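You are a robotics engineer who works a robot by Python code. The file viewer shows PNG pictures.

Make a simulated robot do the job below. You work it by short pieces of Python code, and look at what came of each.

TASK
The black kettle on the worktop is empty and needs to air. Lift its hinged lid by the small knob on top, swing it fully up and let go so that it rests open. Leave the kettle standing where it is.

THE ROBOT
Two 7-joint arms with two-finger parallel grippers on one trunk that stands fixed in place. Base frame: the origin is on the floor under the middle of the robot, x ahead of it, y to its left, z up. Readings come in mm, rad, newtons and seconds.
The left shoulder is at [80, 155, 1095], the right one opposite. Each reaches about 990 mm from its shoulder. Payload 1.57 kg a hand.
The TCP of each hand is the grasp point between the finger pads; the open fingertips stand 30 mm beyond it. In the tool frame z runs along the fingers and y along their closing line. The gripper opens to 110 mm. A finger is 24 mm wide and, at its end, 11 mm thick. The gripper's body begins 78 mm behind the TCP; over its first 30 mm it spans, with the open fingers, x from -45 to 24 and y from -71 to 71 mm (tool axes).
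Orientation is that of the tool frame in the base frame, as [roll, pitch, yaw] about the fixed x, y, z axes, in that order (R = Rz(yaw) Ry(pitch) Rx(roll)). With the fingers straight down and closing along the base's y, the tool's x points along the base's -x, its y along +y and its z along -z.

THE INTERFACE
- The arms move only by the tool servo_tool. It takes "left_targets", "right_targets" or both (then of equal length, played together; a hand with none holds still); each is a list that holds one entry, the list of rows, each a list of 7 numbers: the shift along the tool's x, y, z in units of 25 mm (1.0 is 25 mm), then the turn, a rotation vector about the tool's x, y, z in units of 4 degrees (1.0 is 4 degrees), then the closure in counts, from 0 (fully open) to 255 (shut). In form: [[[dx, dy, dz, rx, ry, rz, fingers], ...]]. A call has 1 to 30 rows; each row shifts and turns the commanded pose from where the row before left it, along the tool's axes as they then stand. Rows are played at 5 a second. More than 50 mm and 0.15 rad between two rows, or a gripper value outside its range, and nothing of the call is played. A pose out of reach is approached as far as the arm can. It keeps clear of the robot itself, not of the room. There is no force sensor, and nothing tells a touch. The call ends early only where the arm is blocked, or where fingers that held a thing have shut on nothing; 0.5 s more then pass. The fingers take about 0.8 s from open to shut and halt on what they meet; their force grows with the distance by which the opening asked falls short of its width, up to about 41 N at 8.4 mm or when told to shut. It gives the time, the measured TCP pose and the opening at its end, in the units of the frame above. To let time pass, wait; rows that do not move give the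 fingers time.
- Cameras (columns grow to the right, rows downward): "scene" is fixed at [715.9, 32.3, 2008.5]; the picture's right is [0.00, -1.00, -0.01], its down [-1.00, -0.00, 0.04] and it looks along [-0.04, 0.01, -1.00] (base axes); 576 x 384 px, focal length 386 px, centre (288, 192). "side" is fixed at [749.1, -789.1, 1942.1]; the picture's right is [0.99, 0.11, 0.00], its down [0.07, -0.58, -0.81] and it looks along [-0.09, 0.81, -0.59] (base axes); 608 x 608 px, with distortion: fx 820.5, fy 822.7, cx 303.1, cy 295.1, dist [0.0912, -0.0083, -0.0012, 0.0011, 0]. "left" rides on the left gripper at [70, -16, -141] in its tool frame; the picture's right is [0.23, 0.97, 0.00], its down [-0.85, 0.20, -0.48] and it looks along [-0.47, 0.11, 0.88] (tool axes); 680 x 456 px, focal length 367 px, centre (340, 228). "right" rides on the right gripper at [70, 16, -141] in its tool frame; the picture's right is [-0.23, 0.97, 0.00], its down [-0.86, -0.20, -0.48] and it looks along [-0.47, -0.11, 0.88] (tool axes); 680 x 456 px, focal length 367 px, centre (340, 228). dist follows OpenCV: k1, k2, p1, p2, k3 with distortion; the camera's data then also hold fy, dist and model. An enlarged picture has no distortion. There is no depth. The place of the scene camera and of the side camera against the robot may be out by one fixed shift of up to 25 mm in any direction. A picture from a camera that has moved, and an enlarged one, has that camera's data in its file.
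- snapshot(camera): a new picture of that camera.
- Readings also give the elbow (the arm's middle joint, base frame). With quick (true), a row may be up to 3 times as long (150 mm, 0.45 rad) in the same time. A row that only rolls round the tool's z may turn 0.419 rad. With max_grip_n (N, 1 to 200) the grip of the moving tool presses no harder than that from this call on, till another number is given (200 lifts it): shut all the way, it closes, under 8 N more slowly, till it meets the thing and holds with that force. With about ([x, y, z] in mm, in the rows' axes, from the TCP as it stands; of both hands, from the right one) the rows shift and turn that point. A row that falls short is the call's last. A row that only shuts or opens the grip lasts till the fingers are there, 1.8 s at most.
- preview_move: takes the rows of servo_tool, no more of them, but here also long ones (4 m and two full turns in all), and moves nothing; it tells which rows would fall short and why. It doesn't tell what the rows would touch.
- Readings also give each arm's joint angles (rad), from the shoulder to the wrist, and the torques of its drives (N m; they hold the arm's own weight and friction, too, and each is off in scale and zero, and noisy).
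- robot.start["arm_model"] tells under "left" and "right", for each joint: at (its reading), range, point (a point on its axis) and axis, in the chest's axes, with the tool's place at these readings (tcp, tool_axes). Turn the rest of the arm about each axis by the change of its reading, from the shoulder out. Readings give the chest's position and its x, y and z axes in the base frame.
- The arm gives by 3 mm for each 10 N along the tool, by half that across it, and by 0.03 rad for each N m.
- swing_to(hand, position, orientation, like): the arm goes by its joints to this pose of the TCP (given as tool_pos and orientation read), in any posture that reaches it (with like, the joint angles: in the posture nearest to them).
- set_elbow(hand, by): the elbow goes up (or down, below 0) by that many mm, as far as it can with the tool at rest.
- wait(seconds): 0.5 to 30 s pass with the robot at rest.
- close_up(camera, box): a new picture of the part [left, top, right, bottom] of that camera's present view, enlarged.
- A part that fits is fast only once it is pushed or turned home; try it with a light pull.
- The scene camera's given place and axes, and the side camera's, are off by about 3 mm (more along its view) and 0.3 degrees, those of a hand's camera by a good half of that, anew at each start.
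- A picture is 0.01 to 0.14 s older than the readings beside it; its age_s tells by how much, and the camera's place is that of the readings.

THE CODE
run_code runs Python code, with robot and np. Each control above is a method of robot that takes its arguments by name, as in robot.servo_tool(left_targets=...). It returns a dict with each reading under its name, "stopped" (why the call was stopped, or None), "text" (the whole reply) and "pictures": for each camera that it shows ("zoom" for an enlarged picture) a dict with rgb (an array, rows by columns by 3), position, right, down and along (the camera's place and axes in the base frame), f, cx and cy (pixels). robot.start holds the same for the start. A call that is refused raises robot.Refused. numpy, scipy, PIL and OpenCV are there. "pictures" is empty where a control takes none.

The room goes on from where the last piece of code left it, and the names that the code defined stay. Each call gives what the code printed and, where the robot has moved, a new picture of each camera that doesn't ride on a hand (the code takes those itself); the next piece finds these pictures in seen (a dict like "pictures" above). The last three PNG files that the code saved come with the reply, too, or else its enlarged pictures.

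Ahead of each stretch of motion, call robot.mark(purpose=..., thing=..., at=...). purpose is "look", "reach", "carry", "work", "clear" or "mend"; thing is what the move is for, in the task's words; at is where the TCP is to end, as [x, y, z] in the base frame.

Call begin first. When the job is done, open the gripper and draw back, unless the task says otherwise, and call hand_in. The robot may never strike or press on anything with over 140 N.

Request:
begin()

```text
The code runs in /workdir/runs/start0.
time: 0.0
left_tool_pos: [452.1, 245.2, 1350.4]
left_orientation: [-3.141, -0.003, -3.141]
left_gripper_width: 110.1
left_joint angles: [0.003, -0.002, -0.019, 1.346, -0.164, 1.791, -0.059]
left_joint torques: [-0.95, -10.06, 1.18, -5.85, 0.01, -0.05, 0.03]
left_elbow: [118.2, 218.8, 1481.4]
right_tool_pos: [421.2, -105.9, 1366.9]
right_orientation: [-3.14, 0.0, 3.141]
right_gripper_width: 109.9
right_joint angles: [-0.332, -0.023, 0.037, 1.388, -0.154, 1.831, 0.332]
right_joint torques: [-0.46, -7.98, 1.95, -7.53, -0.1, -0.04, 0.08]
right_elbow: [109.4, -206.8, 1484.4]
chest position: [81.6, 0.5, 1094.5]
chest axes: [[1.0, 0.0, -0.0022], [0.0, 1.0, -0.0002], [0.0022, 0.0002, 1.0]]
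at 0 s; pictures: scene, side
```

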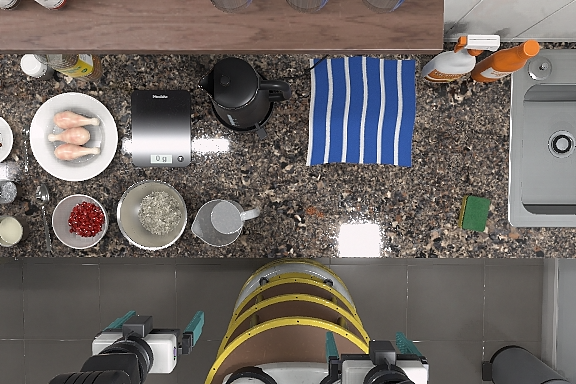

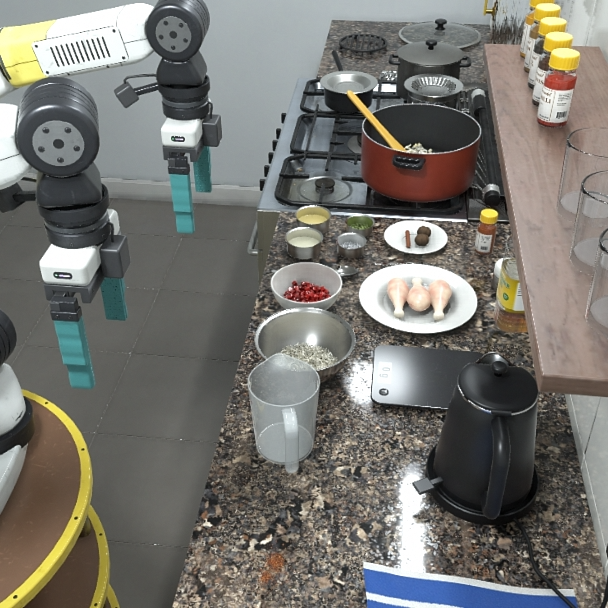

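```python
from PIL import Image
print(robot.start.keys())
print(robot.start['arm_model'])
a=robot.close_up(camera='scene',box=[185,40,305,145]); 
b=robot.close_up(camera='side',box=[400,330,600,540]);
c=robot.close_up(camera='side',box=[445,335,555,445]);
for n,r in zip('abc',(a,b,c)):
    p=r['pictures']['zoom']; print({k:v for k,v in p.items() if k!='rgb'},p['rgb'].shape); Image.fromarray(p['rgb']).save(n+'.png')
```

```text
dict_keys(['stopped', 'text', 'time', 'left_tool_pos', 'left_orientation', 'left_gripper_width', 'left_joint angles', 'left_joint torques', 'left_elbow', 'right_tool_pos', 'right_orientation', 'right_gripper_width', 'right_joint angles', 'right_joint torques', 'right_elbow', 'chest position', 'chest axes', 'pictures', 'arm_model'])
{'left': {'at': [0.00279, -0.00209, -0.01955, 1.346, -0.16389, 1.79001, -0.05882], 'range': [[-2.25147, 2.25147], [-1.46608, 2.05949], [-2.56563, 2.56563], [0.03491, 2.56563], [-2.86234, 2.86234], [-2.00713, 2.00713], [-3.00197, 3.00197]], 'point': [[-2.1, 130.9, -147.8], [-2.4, 154.7, 0.3], [-3.0, 173.5, 116.5], [34.4, 218.0, 387.6], [134.0, 230.2, 449.2], [364.2, 243.7, 501.5], [364.5, 243.7, 431.5]], 'axis': [[-0.0022, 0.1591, 0.9873], [-0.0025, 0.9873, -0.1591], [0.0043, -0.1591, -0.9872], [-0.022, 0.987, -0.1591], [-0.9736, -0.0573, -0.2209], [-0.0588, 0.9983, 0.0], [-0.0034, -0.0002, 1.0]], 'slides': [False, False, False, False, False, False, False], 'tcp': [365.1, 243.8, 258.5], 'tool_axes': [[-1.0, -0.0001, -0.0034], [-0.0001, 1.0, 0.0002], [0.0034, 0.0002, -1.0]]}, 'right': {'at': [-0.33179, -0.02251, 0.03648, 1.38701, -0.15411, 1.83068, 0.33249], 'range': [[-2.25147, 2.25147], [-1.46608, 2.05949], [-2.56563, 2.56563], [0.03491, 2.56563], [-2.86234, 2.86234], [-2.00713, 2.00713], [-3.00197, 3.00197]], 'point':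 [[-2.1, -131.3, -147.8], [-2.4, -155.2, 0.3], [-5.2, -174.9, 116.2], [24.3, -207.1, 390.0], [118.4, -180.8, 455.8], [334.2, -106.2, 517.3], [334.5, -106.2, 447.3]], 'axis': [[0.0022, 0.1595, -0.9872], [-0.3261, 0.9334, 0.1501], [-0.0234, -0.1667, 0.9857], [-0.3603, 0.9212, 0.1472], [0.9126, 0.3153, 0.2604], [-0.3263, 0.9453, -0.0011], [0.0037, 0.0001, -1.0]], 'slides': [False, False, False, False, False, False, False], 'tcp': [335.1, -106.2, 274.3], 'tool_axes': [[-1.0, 0.0, -0.0037], [0.0, 1.0, 0.0001], [0.0037, 0.0001, -1.0]]}}
{'position': array([ 715.9,   32.3, 2008.5]), 'right': array([ 0.    , -1.    , -0.0058]), 'down': array([-9.992e-01, -2.000e-04,  3.990e-02]), 'along': array([-0.0399,  0.0058, -0.9992]), 'f': 1413.6, 'cx': 445.3, 'cy': 555.9, 'age_s': 0.039} (384, 576, 3)
{'position': array([ 749.1, -789.1, 1942.1]), 'right': array([0.9936, 0.113 , 0.    ]), 'down': array([ 0.0661, -0.5817, -0.8107]), 'along': array([-0.0916,  0.8055, -0.5854]), 'f': 2401.1, 'cx': -265.5, 'cy': -101.1, 'age_s': 0.026} (608, 608, 3)
{'position': array([ 749.1, -789.1, 1942.1]), 'right': array([0.9936, 0.113 , 0.    ]), 'down': array([ 0.0661, -0.5817, -0.8107]), 'along': array([-0.0916,  0.8055, -0.5854]), 'f': 4568.6, 'cx': -783.5, 'cy': -220.3, 'age_s': 0.026} (608, 608, 3)
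at 0 s; pictures: a.png, b.png, c.png
```

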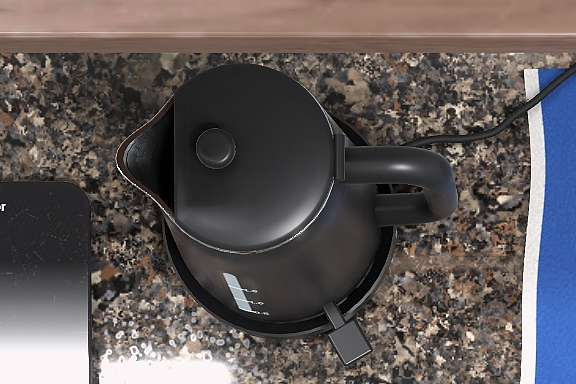

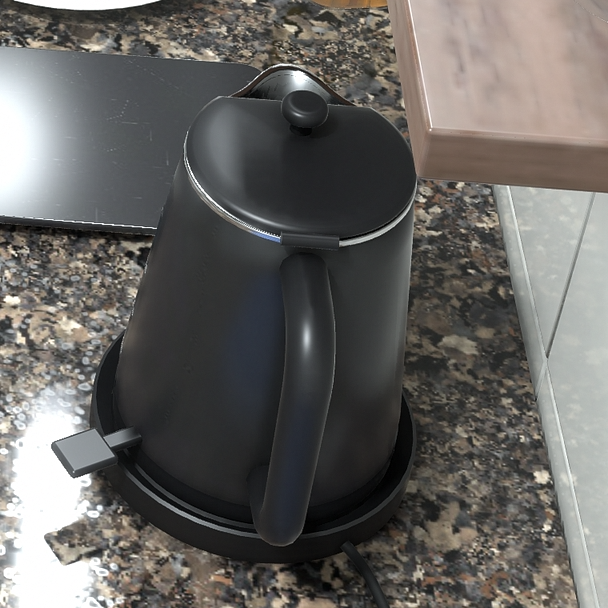

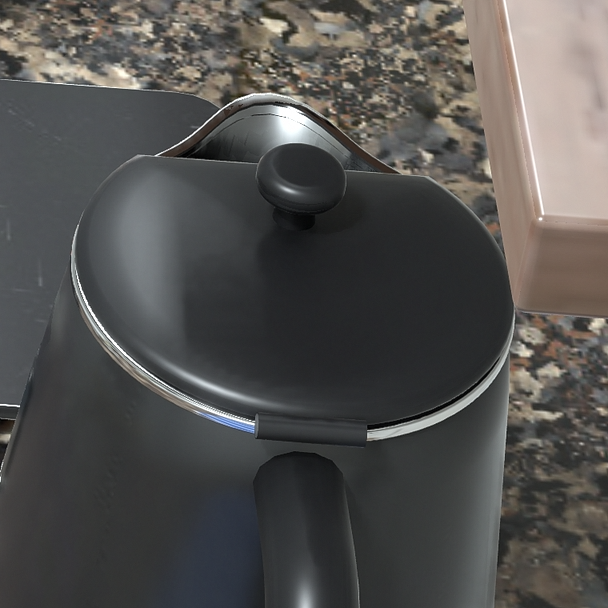

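```python
from scipy.spatial.transform import Rotation as Ro
A=a['pictures']['zoom'];B=b['pictures']['zoom'];C=c['pictures']['zoom']
def ray(p,uv):
    d=np.array(p['along'])+np.array(p['right'])*(uv[0]-p['cx'])/p['f']+np.array(p['down'])*(uv[1]-p['cy'])/p.get('fy',p['f'])
    return np.array(p['position'],float),d/np.linalg.norm(d)
def tri(*obs):
    M=np.zeros((3,3));v=np.zeros(3);rs=[ray(p,uv) for p,uv in obs]
    for o,d in rs:
        P=np.eye(3)-np.outer(d,d);M+=P;v+=P@o
    x=np.linalg.solve(M,v)
    return x.round(1),[round(float(np.linalg.norm(np.cross(x-o,d))),1) for o,d in rs]
def proj(p,x):
    d=np.array(x)-p['position'];z=d@p['along']
    return np.array([p['cx']+p['f']*(d@p['right'])/z,p['cy']+p.get('fy',p['f'])*(d@p['down'])/z])
def atz(p,uv,z):
    o,d=ray(p,uv);return (o+d*(z-o[2])/d[2]).round(1)
print('knob',tri((A,(215.5,147.5)),(C,(302,174))))
print('hinge near',tri((A,(340,181)),(C,(257,425))))
print('hinge far',tri((A,(340,135)),(C,(367,433))))
print('spout',tri((A,(117,158)),(C,(267,95))))
print('lid corner near',tri((A,(176,220)),(C,(138,156))))
print('lid corner far',tri((A,(175,96)),(C,(428,177))))
print('switch',tri((A,(351,341)),(B,(85,450))))
for n,cam,box in [('d','scene',[400,10,490,70]),('e','scene',[70,290,450,384]),('f','side',[20,130,280,400])]:
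    r=robot.close_up(camera=cam,box=box);globals()[n.upper()]=r['pictures']['zoom'];Image.fromarray(r['pictures']['zoom']['rgb']).save(n+'.png')
```

```text
knob (array([ 933.6,  178.8, 1130.7]), [1.4, 1.4])
hinge near (array([ 918.9,  104.1, 1107. ]), [2.0, 2.0])
hinge far (array([ 947.4,  104. , 1107.4]), [1.7, 1.7])
spout (array([ 933.3,  246. , 1103. ]), [0.8, 0.8])
lid corner near (array([ 893.7,  207.7, 1108.7]), [1.4, 1.4])
lid corner far (array([ 972.4,  207.9, 1108.2]), [2.5, 2.5])
switch (array([837.2, 109.9, 934.5]), [1.5, 1.5])
at 0 s; pictures: d.png, e.png, f.png
```

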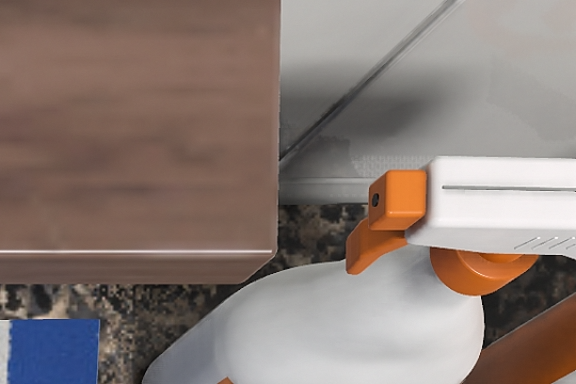

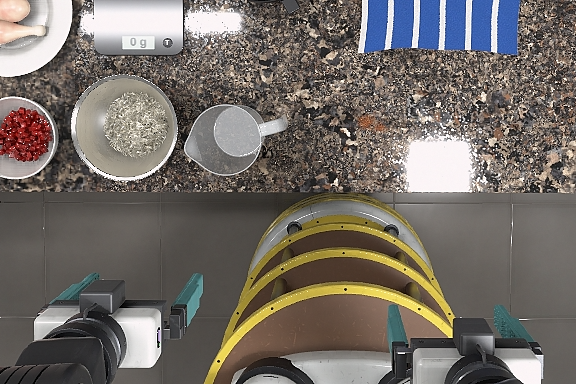

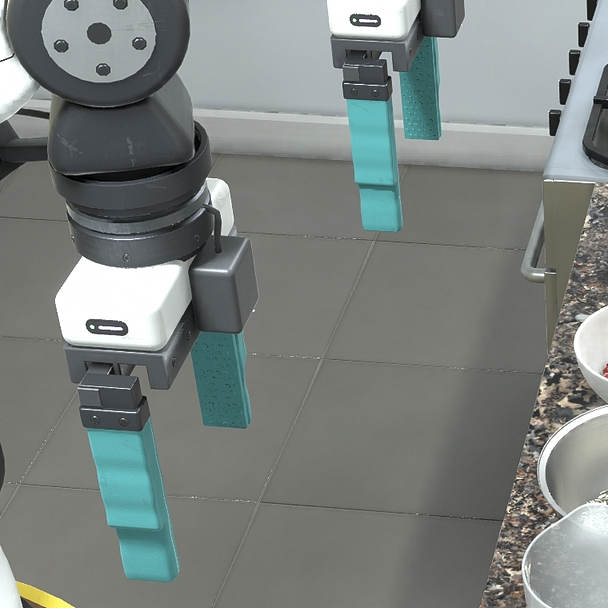

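```python
from PIL import ImageDraw
def pose(r,h): return np.array(r[h+'_tool_pos'],float),Ro.from_euler('xyz',r[h+'_orientation']).as_matrix()
Z={}
for cam,boxes in [('scene',[('left',[85,295,215,360]),('right',[315,315,435,380])]),('side',[('left',[150,150,240,240]),('right',[45,280,160,395])])]:
    ims=[]
    for h,box in boxes:
        p=robot.close_up(camera=cam,box=box)['pictures']['zoom'];Z[cam,h]=p
        im=Image.fromarray(p['rgb']);dr=ImageDraw.Draw(im)
        t,R=pose(robot.start,h)
        for x in(-12,12):
            for y in(-66,-55,55,66):
                u=proj(p,t+R@[x,y,30]);dr.ellipse([u[0]-1.5,u[1]-1.5,u[0]+1.5,u[1]+1.5],fill='red');print(cam,h,x,y,u.round(1))
        ims.append(np.array(im))
    Image.fromarray(np.hstack(ims)).save(cam+'.png')
```

```text
scene left -12 -66 [549.  141.3]
scene left -12 -55 [522.1 141.2]
scene left -12 55 [253.  140.8]
scene left -12 66 [226.2 140.7]
scene left 12 -66 [549.5 199.3]
scene left 12 -55 [522.6 199.2]
scene left 12 55 [253.9 198.7]
scene left 12 66 [227.  198.7]
scene right -12 -66 [437.4 159.1]
scene right -12 -55 [407.4 159. ]
scene right -12 55 [107.5 157.9]
scene right -12 66 [ 77.6 157.8]
scene right 12 -66 [436.6 223.4]
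scene right 12 -55 [406.6 223.3]
scene right 12 55 [107.1 222.1]
scene right 12 66 [ 77.2 222. ]
side left -12 -66 [208.2 607.1]
side left -12 -55 [220.2 579.7]
side left -12 55 [331.5 326.9]
side left -12 66 [341.7 303.6]
side left 12 -66 [ 96.5 600. ]
side left 12 -55 [109.3 572.7]
side left 12 55 [228.1 320.8]
side left 12 66 [239.1 297.6]
side right -12 -66 [153.5 628.4]
side right -12 -55 [171.7 591.6]
side right -12 55 [335.7 260.1]
side right -12 66 [350.5 230.2]
side right 12 -66 [ 38.6 619.2]
side right 12 -55 [ 57.9 582.5]
side right 12 55 [231.8 252.6]
side right 12 66 [247.5 222.9]
at 0 s; pictures: scene.png, side.png
```

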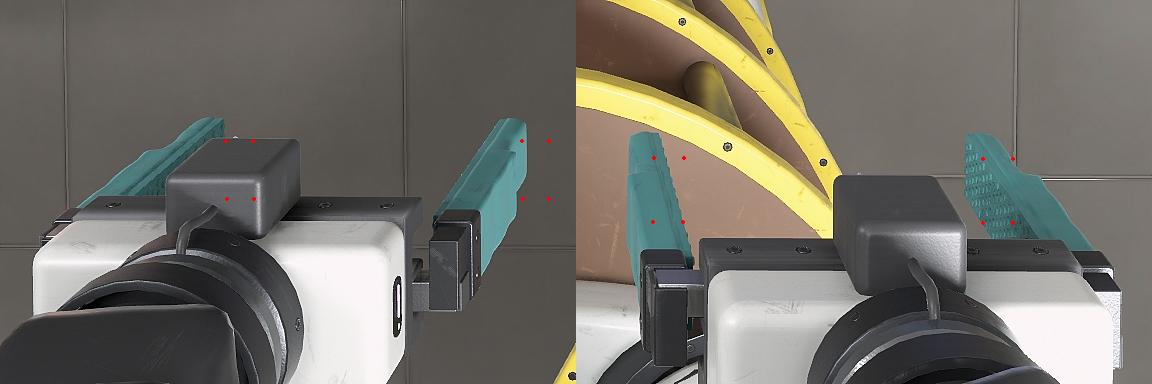

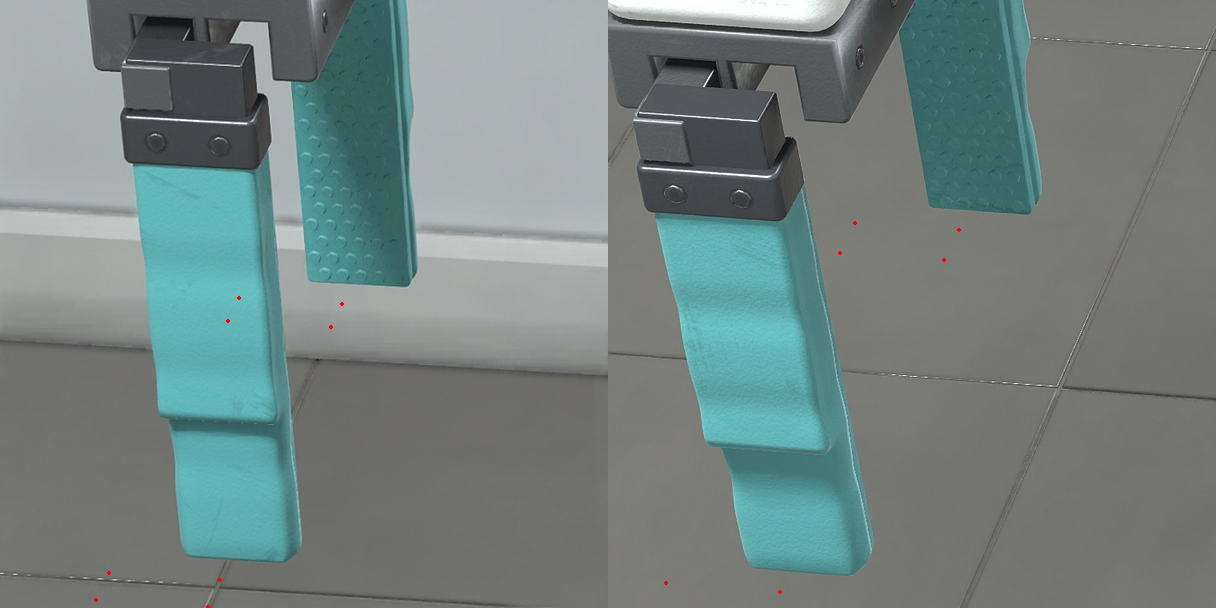

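```python
from scipy.optimize import least_squares
obs=[('side','left',[12,55,30],(309,282)),('side','left',[-12,55,30],(410,287)),('side','right',[12,55,30],(321,208)),('side','right',[-12,55,30],(424,214)),
('scene','left',[-12,55,30],(224,118)),('scene','left',[-12,-55,30],(499,119)),('scene','right',[-12,55,30],(81,133)),('scene','right',[-12,-55,30],(389,134))]
def res(s):
    o=[]
    for cam,h,x,uv in obs:
        t,R=pose(robot.start,h);p=Z[cam,h];X=t+R@x+s
        o+=list((proj(p,X)-uv)*((X-p['position'])@p['along'])/p['f'])
    return o
s=least_squares(res,np.zeros(3));S=s.x;print(S,np.round(s.fun,1))
print('shelf corner top',tri((D,(274,251)),(C,(541,218)))[0]-S,tri((D,(274,251)),(C,(541,218)))[1])
print('shelf corner bot',tri((D,(246,283)),(C,(515,309)))[0]-S)
for n,u,v in [('knob',(215.5,147.5),(302,174)),('h1',(340,181),(257,425)),('h2',(340,135),(367,433)),('spout',(117,158),(267,95))]:
    print(n,tri((A,u),(C,v))[0]-S)
sc=robot.start['pictures']['scene']
zs=tri((D,(274,251)),(C,(541,218)))[0][2]
print(atz(sc,(0,49),zs)-S,atz(sc,(240,49),zs)-S)
for n,cam,box in [('g','scene',[195,55,291,119]),('h','side',[470,340,530,400])]:
    r=robot.close_up(camera=cam,box=box);globals()[n.upper()]=r['pictures']['zoom'];im=r['pictures']['zoom']['rgb'];im=(255*(im/255)**.6).astype('uint8');Image.fromarray(im).resize((im.shape[1]*2,im.shape[0]*2),Image.LANCZOS).save(n+'.png')
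l=robot.snapshot(camera='left')['pictures']['left'];r=robot.snapshot(camera='right')['pictures']['right']
Image.fromarray(np.hstack([l['rgb'],r['rgb']])).save('hands.png')
```

```text
[14.90595773  9.35842903  7.2320572 ] [-2.3 -1.2 -1.8 -1.  -3.7 -0.4 -3.5 -0.1 -0.6 -2.9 -1.8 -3.2  1.2 -2.6
 -0.5 -2.6]
shelf corner top [ 888.19404227 -200.05842903 1427.3679428 ] [1.2, 1.2]
shelf corner bot [ 886.99404227 -201.15842903 1407.7679428 ]
knob [ 918.69404227  169.44157097 1123.4679428 ]
h1 [ 903.99404227   94.74157097 1099.7679428 ]
h2 [ 932.49404227   94.64157097 1100.1679428 ]
spout [ 918.39404227  236.64157097 1095.7679428 ]
[ 888.49404227  449.84157097 1427.3679428 ] [ 887.79404227   96.64157097 1427.3679428 ]
at 0 s; pictures: g.png, h.png, hands.png
```

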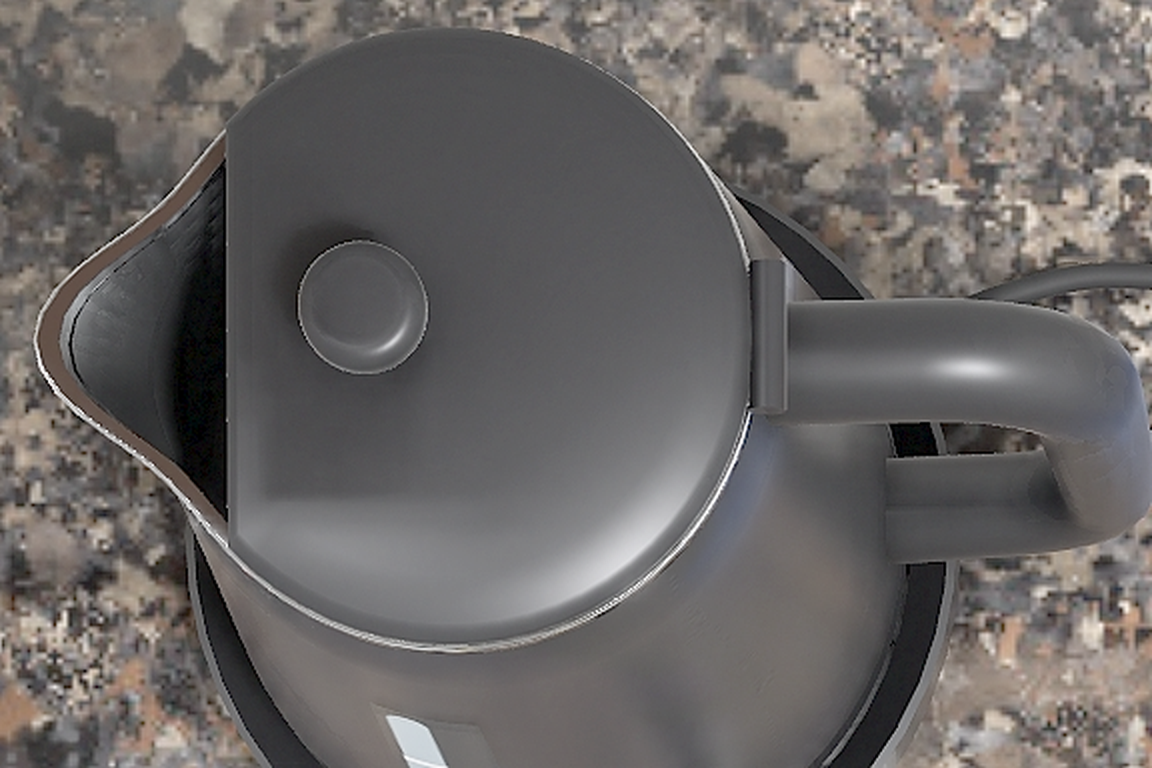

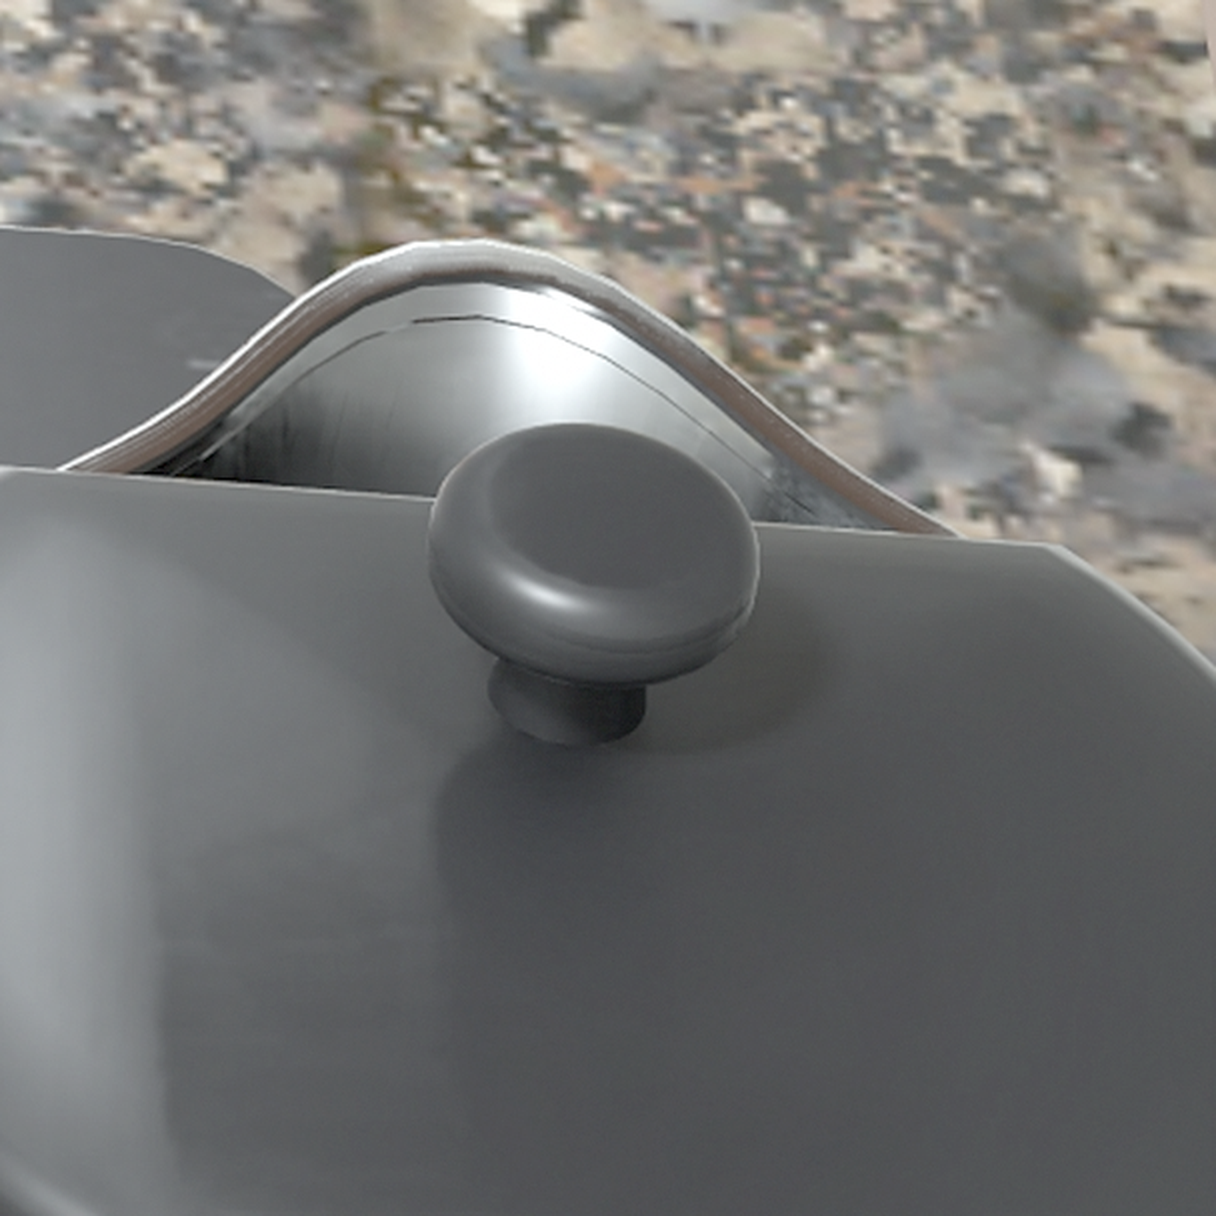

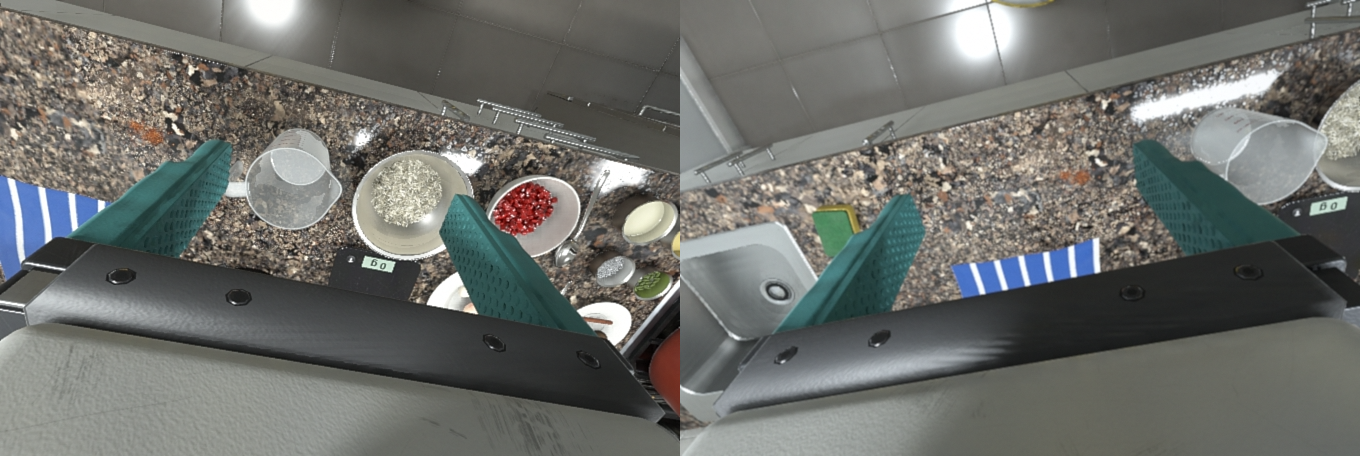

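```python
sd=robot.close_up(camera='side',box=[230,340,350,480])['pictures']['zoom']
sn=robot.start['pictures']['side']
print('jug rim',tri((sc,(217,223)),(sn,(284,380)))[0]-S)
K=np.array([918.7,169.4,1122.]);HG=np.array([918.3,94.7,1098.5])
def Rg(th):
    t=np.radians(th);z=np.array([np.cos(t),0,-np.sin(t)]);y=np.array([0,1.,0]);return np.column_stack([np.cross(y,z),y,z])
def rows_from(p0,R0,poses):
    rows=[]
    for p,R,g in poses:
        rows.append([*(R0.T@(p-p0)/25),*(np.degrees(Ro.from_matrix(R0.T@R).as_rotvec())/4),float(g)]);p0,R0=p,R
    return [[float(x) for x in r] for r in rows]
def line(p0,R0,p1,R1,g0,g1,n,ease=True):
    rv=Ro.from_matrix(R0.T@R1).as_rotvec();o=[]
    for i in range(1,n+1):
        s=i/n
        if ease:s=.4*s+.6*(3*s*s-2*s**3)
        o.append((p0+(p1-p0)*s,R0@Ro.from_rotvec(rv*s).as_matrix(),round(g0+(g1-g0)*s)))
    return o
def arc(p,R,angs,g,ax=np.array([1.,0,0])):
    o=[]
    for a_ in angs:
        Q=Ro.from_rotvec(ax*np.radians(a_)).as_matrix();o.append((HG+Q@(p-HG),Q@R,g))
    return o
AM=robot.start['arm_model'];cp=np.array(robot.start['chest position']);cR=np.array(robot.start['chest axes']).T
def fk(h,q):
    m=AM[h];R=np.eye(3);t=np.zeros(3);pts=[]
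    for i in range(7):
        p=np.array(m['point'][i]);Q=Ro.from_rotvec(np.array(m['axis'][i])*(q[i]-m['at'][i])).as_matrix()
        pts.append(cp+cR@(R@p+t));t=t+R@(p-Q@p);R=R@Q
    return cp+cR@(R@m['tcp']+t),cR@R@np.array(m['tool_axes']).T,np.array(pts)
def ik(h,p,R,q0):
    rg=np.array(AM[h]['range'])
    def f(q):
        a_,b_,_=fk(h,q);return np.r_[a_-p,300*Ro.from_matrix(R.T@b_).as_rotvec(),2*(q-q0)]
    return least_squares(f,q0,bounds=(rg[:,0],rg[:,1])).x
for h in('left','right'):
  for th in (12,20):
    R1=Rg(th);pg=K-R1@[4,0,18];pp=pg-R1[:,2]*75
    p0,R0=pose(robot.start,h)
    P=line(p0,R0,pp,R1,0,120,14,False)+line(pp,R1,pg,R1,120,120,2,False)+arc(pg,R1,np.linspace(0,110,15)[1:],120)
    r=robot.preview_move(**{h+'_targets':[rows_from(p0,R0,P)]});print(h,th,r['text'])
    q=np.array(robot.start[h+'_joint angles'])
    for i,(p,R,g) in enumerate(P):
        q=ik(h,p,R,q)
        if i in(5,9,11,12,13,15,20,25,29):print(i,q.round(2),fk(h,q)[2][[3,5]].round().tolist())
```

```text
jug rim [ 585.79404227  208.34157097 1028.2679428 ]
left 12 every row is in reach
5 [-0.01  0.03 -0.01  1.69 -0.18  0.84  0.04] [[130.0, 217.0, 1481.0], [480.0, 213.0, 1465.0]]
9 [-0.2   0.2  -0.23  1.86 -0.43  0.12  0.32] [[195.0, 200.0, 1469.0], [520.0, 191.0, 1341.0]]
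11 [-0.41  0.39 -0.51  1.86 -0.27 -0.25  0.26] [[252.0, 157.0, 1449.0], [551.0, 180.0, 1270.0]]
12 [-0.41  0.49 -0.53  1.84 -0.21 -0.42  0.25] [[284.0, 141.0, 1431.0], [570.0, 175.0, 1233.0]]
13 [-0.4   0.6  -0.53  1.8  -0.15 -0.57  0.24] [[316.0, 126.0, 1408.0], [591.0, 169.0, 1196.0]]
15 [-0.3   0.77 -0.47  1.52 -0.18 -0.47  0.31] [[368.0, 125.0, 1361.0], [664.0, 169.0, 1180.0]]
20 [-0.69  0.93 -0.98  1.48 -0.01 -0.37 -0.11] [[352.0, 8.0, 1337.0], [664.0, 101.0, 1209.0]]
25 [-0.9   1.28 -1.4   1.45  0.07 -0.32 -0.36] [[343.0, -98.0, 1242.0], [664.0, 30.0, 1188.0]]
29 [-0.95  1.61 -1.67  1.44  0.1  -0.3  -0.52] [[340.0, -138.0, 1131.0], [664.0, -8.0, 1141.0]]
left 20 every row is in reach
5 [-0.01  0.07 -0.    1.62 -0.18  0.94  0.03] [[144.0, 216.0, 1479.0], [494.0, 213.0, 1478.0]]
9 [-0.08  0.22 -0.07  1.75 -0.33  0.32  0.21] [[202.0, 208.0, 1466.0], [538.0, 191.0, 1369.0]]
11 [-0.27  0.36 -0.32  1.76 -0.35 -0.01  0.3 ] [[249.0, 177.0, 1450.0], [568.0, 180.0, 1307.0]]
12 [-0.33  0.45 -0.41  1.74 -0.29 -0.16  0.28] [[276.0, 159.0, 1436.0], [585.0, 175.0, 1274.0]]
13 [-0.35  0.55 -0.46  1.71 -0.23 -0.31  0.27] [[304.0, 143.0, 1418.0], [604.0, 169.0, 1241.0]]
15 [-0.23  0.73 -0.36  1.44 -0.27 -0.23  0.32] [[362.0, 146.0, 1369.0], [675.0, 169.0, 1215.0]]
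20 [-0.73  0.97 -1.06  1.4  -0.15 -0.14  0.09] [[349.0, -8.0, 1331.0], [675.0, 79.0, 1236.0]]
25 [-0.92  1.38 -1.51  1.36 -0.15 -0.08 -0.01] [[343.0, -114.0, 1211.0], [675.0, -5.0, 1195.0]]
29 [-0.93  1.74 -1.81  1.34 -0.17 -0.07 -0.08] [[342.0, -138.0, 1085.0], [675.0, -40.0, 1129.0]]
right 12 every row is in reach
5 [-0.45  0.15  0.1   1.63 -0.52  0.97  0.7 ] [[164.0, -171.0, 1479.0], [462.0, 12.0, 1475.0]]
9 [-0.66  0.42 -0.1   1.66 -1.2   0.56  1.41] [[235.0, -96.0, 1452.0], [511.0, 91.0, 1345.0]]
11 [-0.72  0.61 -0.2   1.58 -1.71  0.52  1.94] [[277.0, -41.0, 1416.0], [547.0, 130.0, 1272.0]]
12 [-0.71  0.72 -0.2   1.51 -1.92  0.57  2.16] [[302.0, -17.0, 1389.0], [568.0, 150.0, 1235.0]]
13 [-0.7   0.84 -0.19  1.41 -2.07  0.63  2.3 ] [[327.0, 5.0, 1356.0], [591.0, 169.0, 1196.0]]
15 [-0.61  1.02 -0.19  1.08 -1.93  0.52  2.12] [[374.0, 12.0, 1296.0], [664.0, 169.0, 1180.0]]
20 [-0.38  0.88  0.1   1.23 -2.37  0.51  2.96] [[382.0, -67.0, 1331.0], [664.0, 101.0, 1209.0]]
25 [ 0.29  1.24  1.28  1.38 -2.85  0.8   3.  ] [[448.0, -245.0, 1200.0], [664.0, 29.0, 1188.0]]
29 [ 0.43  1.56  1.73  1.42 -2.86  0.78  3.  ] [[452.0, -283.0, 1085.0], [671.0, -28.0, 1182.0]]
right 20 every row is in reach
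5 [-0.45  0.18  0.09  1.55 -0.46  1.06  0.65] [[175.0, -166.0, 1477.0], [476.0, 12.0, 1488.0]]
9 [-0.61  0.43 -0.06  1.55 -0.93  0.63  1.12] [[244.0, -97.0, 1448.0], [529.0, 91.0, 1374.0]]
11 [-0.74  0.62 -0.24  1.47 -1.24  0.48  1.48] [[276.0, -39.0, 1416.0], [563.0, 130.0, 1309.0]]
12 [-0.78  0.73 -0.33  1.4  -1.4   0.44  1.7 ] [[292.0, -6.0, 1391.0], [583.0, 150.0, 1275.0]]
13 [-0.8   0.84 -0.39  1.31 -1.57  0.42  1.92] [[310.0, 23.0, 1360.0], [604.0, 169.0, 1241.0]]
15 [-0.63  1.02 -0.26  0.99 -1.4   0.43  1.64] [[371.0, 17.0, 1297.0], [675.0, 169.0, 1215.0]]
20 [-0.37  0.85  0.05  1.2  -2.23  0.29  2.83] [[377.0, -74.0, 1339.0], [675.0, 79.0, 1236.0]]
25 [ 0.34  1.2   1.26  1.37 -2.8   0.59  3.  ] [[440.0, -263.0, 1211.0], [675.0, -5.0, 1195.0]]
29 [ 0.25  2.06  2.42  1.42 -2.86  0.65  2.17] [[434.0, -192.0, 928.0], [681.0, -55.0, 1134.0]]
at 0 s; pictures: scene, side, 016_zoom.png
```

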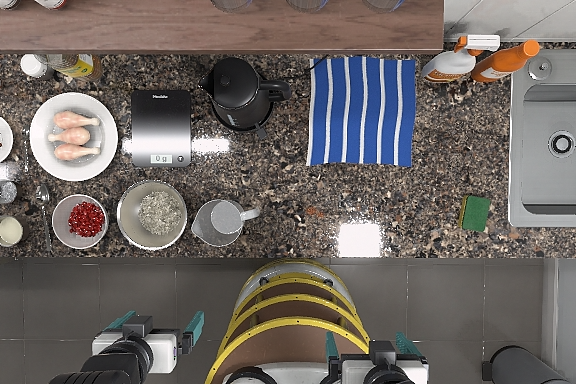

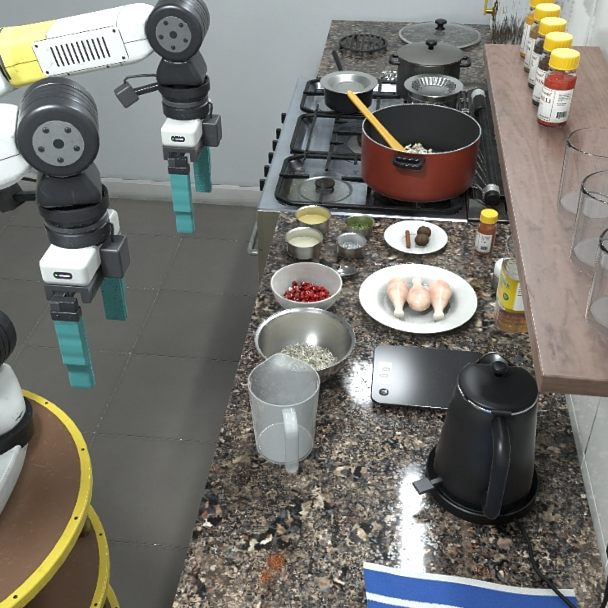

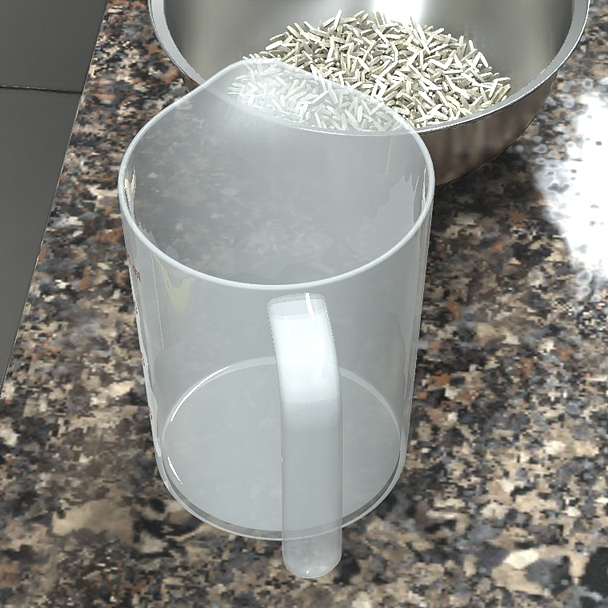

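```python
R1=Rg(12);pg=K-R1@[4,0,18];pp=pg-R1[:,2]*60
p0,R0=pose(robot.start,'left')
robot.mark(purpose='reach',thing='knob of the kettle lid',at=pg.tolist())
P=line(p0,R0,pp,R1,0,140,16)
r=robot.servo_tool(left_targets=[rows_from(p0,R0,P)]);print(r['text'])
def gam(im,g=.65):return (255*(im/255)**g).astype('uint8')
L1=robot.snapshot(camera='left')['pictures']['left'];Image.fromarray(gam(L1['rgb'])).save('l1.png')
print(proj(L1,K),proj(L1,HG),pp)
```

```text
time: 4.5
left_tool_pos: [837.6, 165.3, 1143.9]
left_orientation: [-3.138, 1.363, -3.14]
left_gripper_width: 50.2
left_joint angles: [-0.501, 0.651, -0.682, 1.78, -0.208, -0.583, 0.389]
left_joint torques: [-3.11, -19.89, -3.43, -5.79, 0.43, -1.41, -0.01]
left_elbow: [322.0, 97.8, 1402.0]
right_tool_pos: [421.1, -106.2, 1366.8]
right_orientation: [-3.14, -0.002, 3.141]
right_gripper_width: 109.9
right_joint angles: [-0.332, -0.024, 0.037, 1.389, -0.154, 1.833, 0.332]
right_joint torques: [-0.64, -7.78, 1.92, -7.25, -0.07, -0.04, 0.08]
right_elbow: [106.5, -204.8, 1483.6]
left joints allow a turn about the tool's z of: [1.571, -5.76]
chest position: [83.2, -0.3, 1094.6]
chest axes: [[1.0, 0.0, -0.0029], [0.0, 1.0, 0.0001], [0.0029, -0.0001, 1.0]]
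[346.03265645 147.45020969] [231.08808846  78.80906802] [ 843.23613391  169.4        1142.12970229]
at 4 s; pictures: scene, side, l1.png
```

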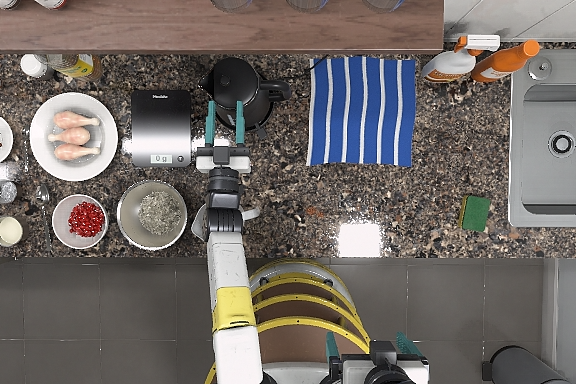

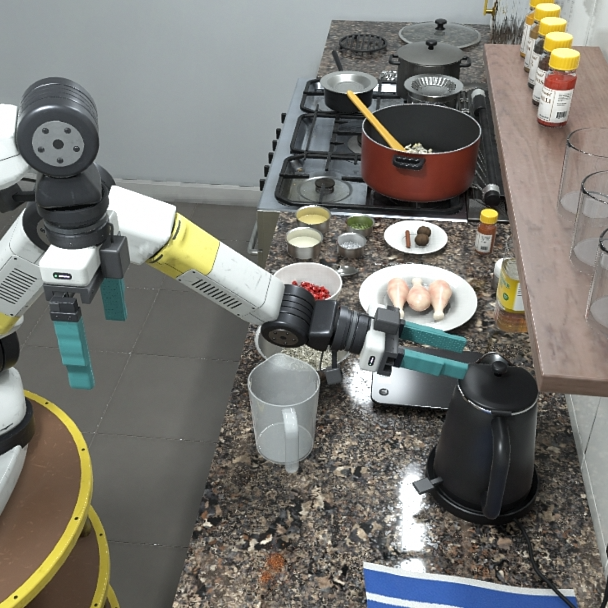

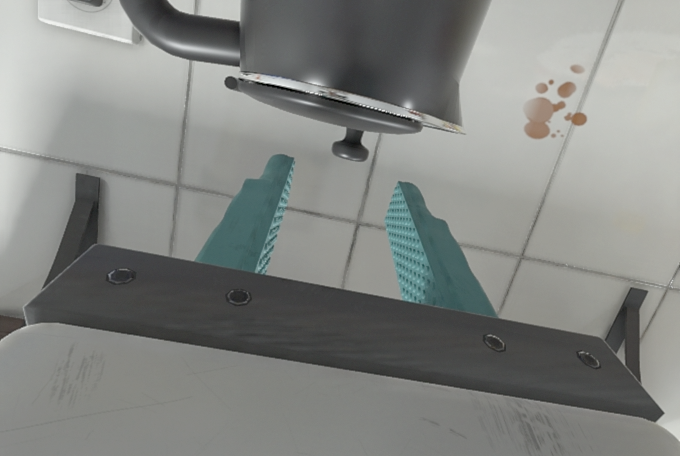

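```python
def zoom(cam,box,name,g=.7,k=1):
    p=robot.close_up(camera=cam,box=box)['pictures']['zoom'];im=Image.fromarray(gam(p['rgb'],g))
    if k!=1:im=im.resize((im.width*k,im.height*k),Image.LANCZOS)
    im.save(name+'.png');return p
L2=zoom('left',[205,50,445,210],'l2',k=2)
S2=zoom('scene',[195,58,291,122],'s2',k=2)
D2=zoom('side',[435,325,535,425],'d2',k=2)
t,R=pose(r,'left');r1=r
for n,p,sh in(('L',L2,0),('S',S2,S),('D',D2,S)):
    print(n,'K',2*proj(p,K+sh),'H',2*proj(p,HG+sh+[-14.3,0,0]))
    for x in(-12,12):
        for y in(-25.1,25.1):print(x,y,(2*proj(p,t+R@[x,y,30]+sh)).round())
```

```text
L K [799.18614787 554.93657208] H [112.54192592 151.89256753]
-12 -25.1 [446. 832.]
-12 25.1 [984. 945.]
12 -25.1 [491. 578.]
12 25.1 [1060.  706.]
S K [362.97673709 262.15606375] H [770.9972074  369.11313885]
-12 -25.1 [500. 498.]
-12 25.1 [225. 498.]
12 -25.1 [517. 549.]
12 25.1 [250. 549.]
D K [769.53779725 513.65867474] H [ 665.26480921 1064.33807702]
-12 -25.1 [402. 468.]
-12 25.1 [384. 206.]
12 -25.1 [339. 613.]
12 25.1 [322. 349.]
at 4 s; pictures: l2.png, s2.png, d2.png
```

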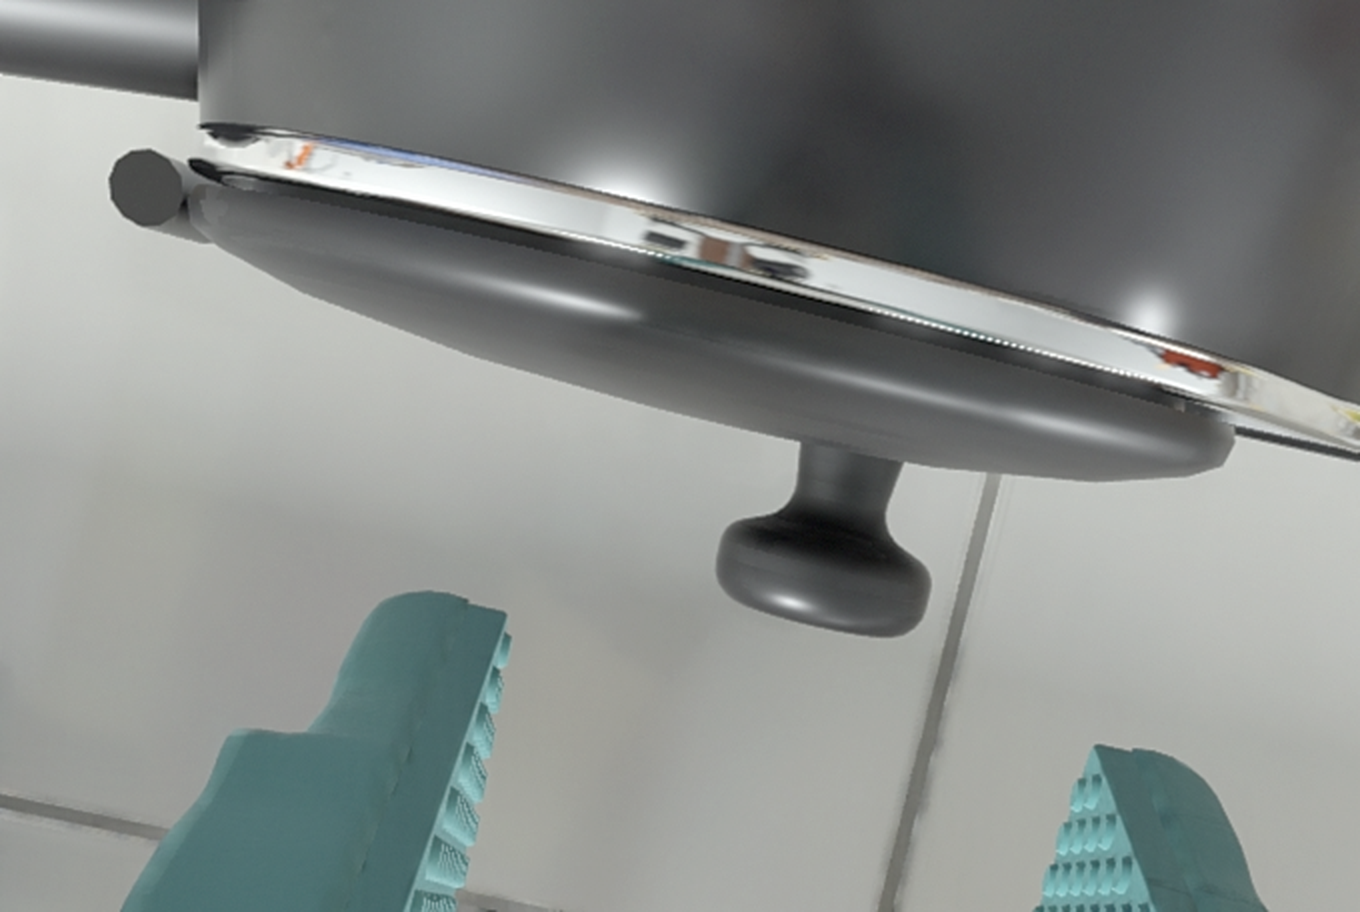

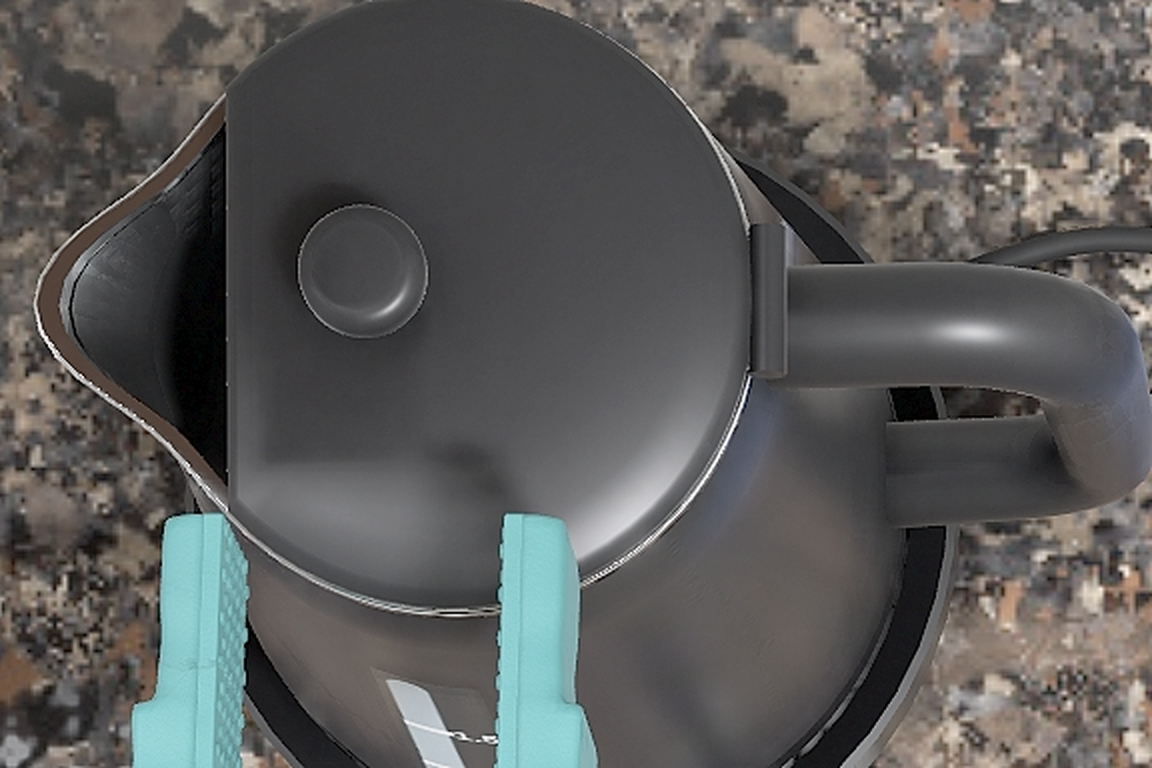

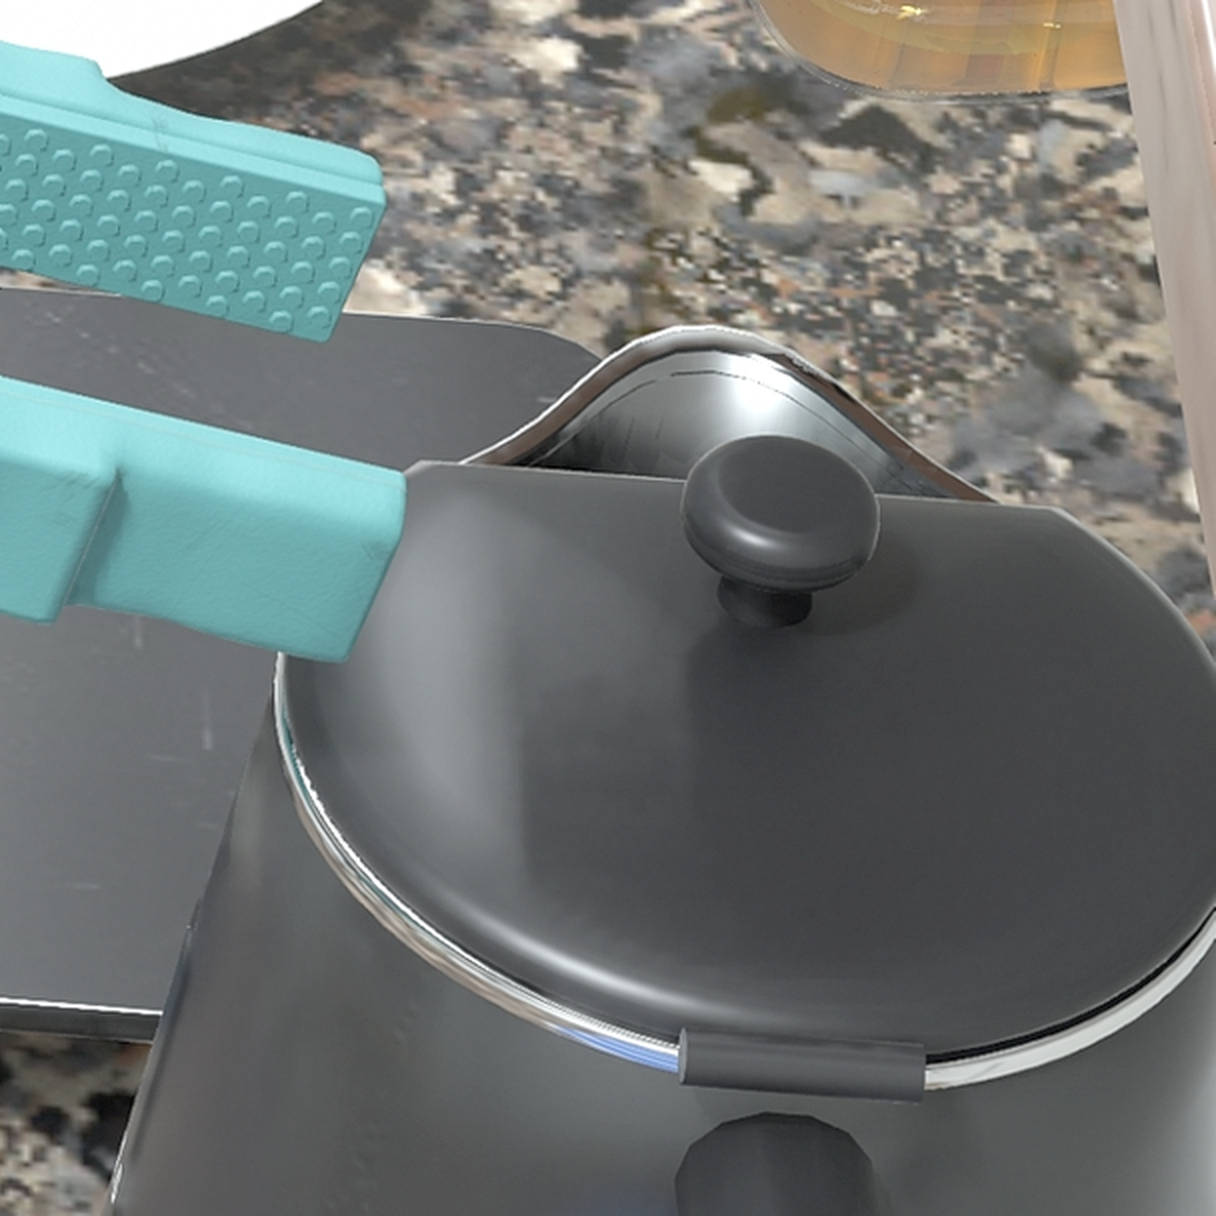

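```python
print(fk('left',robot.start['left_joint angles'])[0]-pose(robot.start,'left')[0],fk('left',r['left_joint angles'])[0]-pose(r,'left')[0])
K=np.array([919.8,169.6,1121.3]);HG=np.array([919.6,95.6,1098.6])
pg=K-R1@[4,0,18]
p0,R0=pose(r,'left')
robot.mark(purpose='reach',thing='knob of the kettle lid',at=pg.tolist())
r=robot.servo_tool(left_targets=[rows_from(p0,R0,line(p0,R0,pg,R1,140,140,6))]);print(r['text'][:330],pg)
print(fk('left',r['left_joint angles'])[0]-pose(r,'left')[0])
L3=zoom('left',[150,40,450,240],'l2',k=1)
S3=zoom('scene',[195,58,291,122],'s2',k=1)
D3=zoom('side',[435,325,535,425],'d2',k=1)
```

```text
[-5.03290011 -0.96541421  1.73509771] [-3.67106513  0.91203203  4.23385828]
time: 6.0
left_tool_pos: [908.4, 173.1, 1130.6]
left_orientation: [-3.139, 1.363, 3.141]
left_gripper_width: 50.2
left_joint angles: [-0.38, 0.803, -0.62, 1.508, -0.272, -0.489, 0.494]
left_joint torques: [-2.81, -23.37, -3.59, -6.57, 0.41, -1.17, 0.02]
left_elbow: [372.1, 105.4, 1357.8]
right_tool_pos: [421.1, -106.1, 1366.8]
r [ 903.02498995  169.6        1128.95500084]
[-5.12006559  1.93718729  2.99720155]
at 6 s; pictures: scene, side, l2.png, s2.png, d2.png
```

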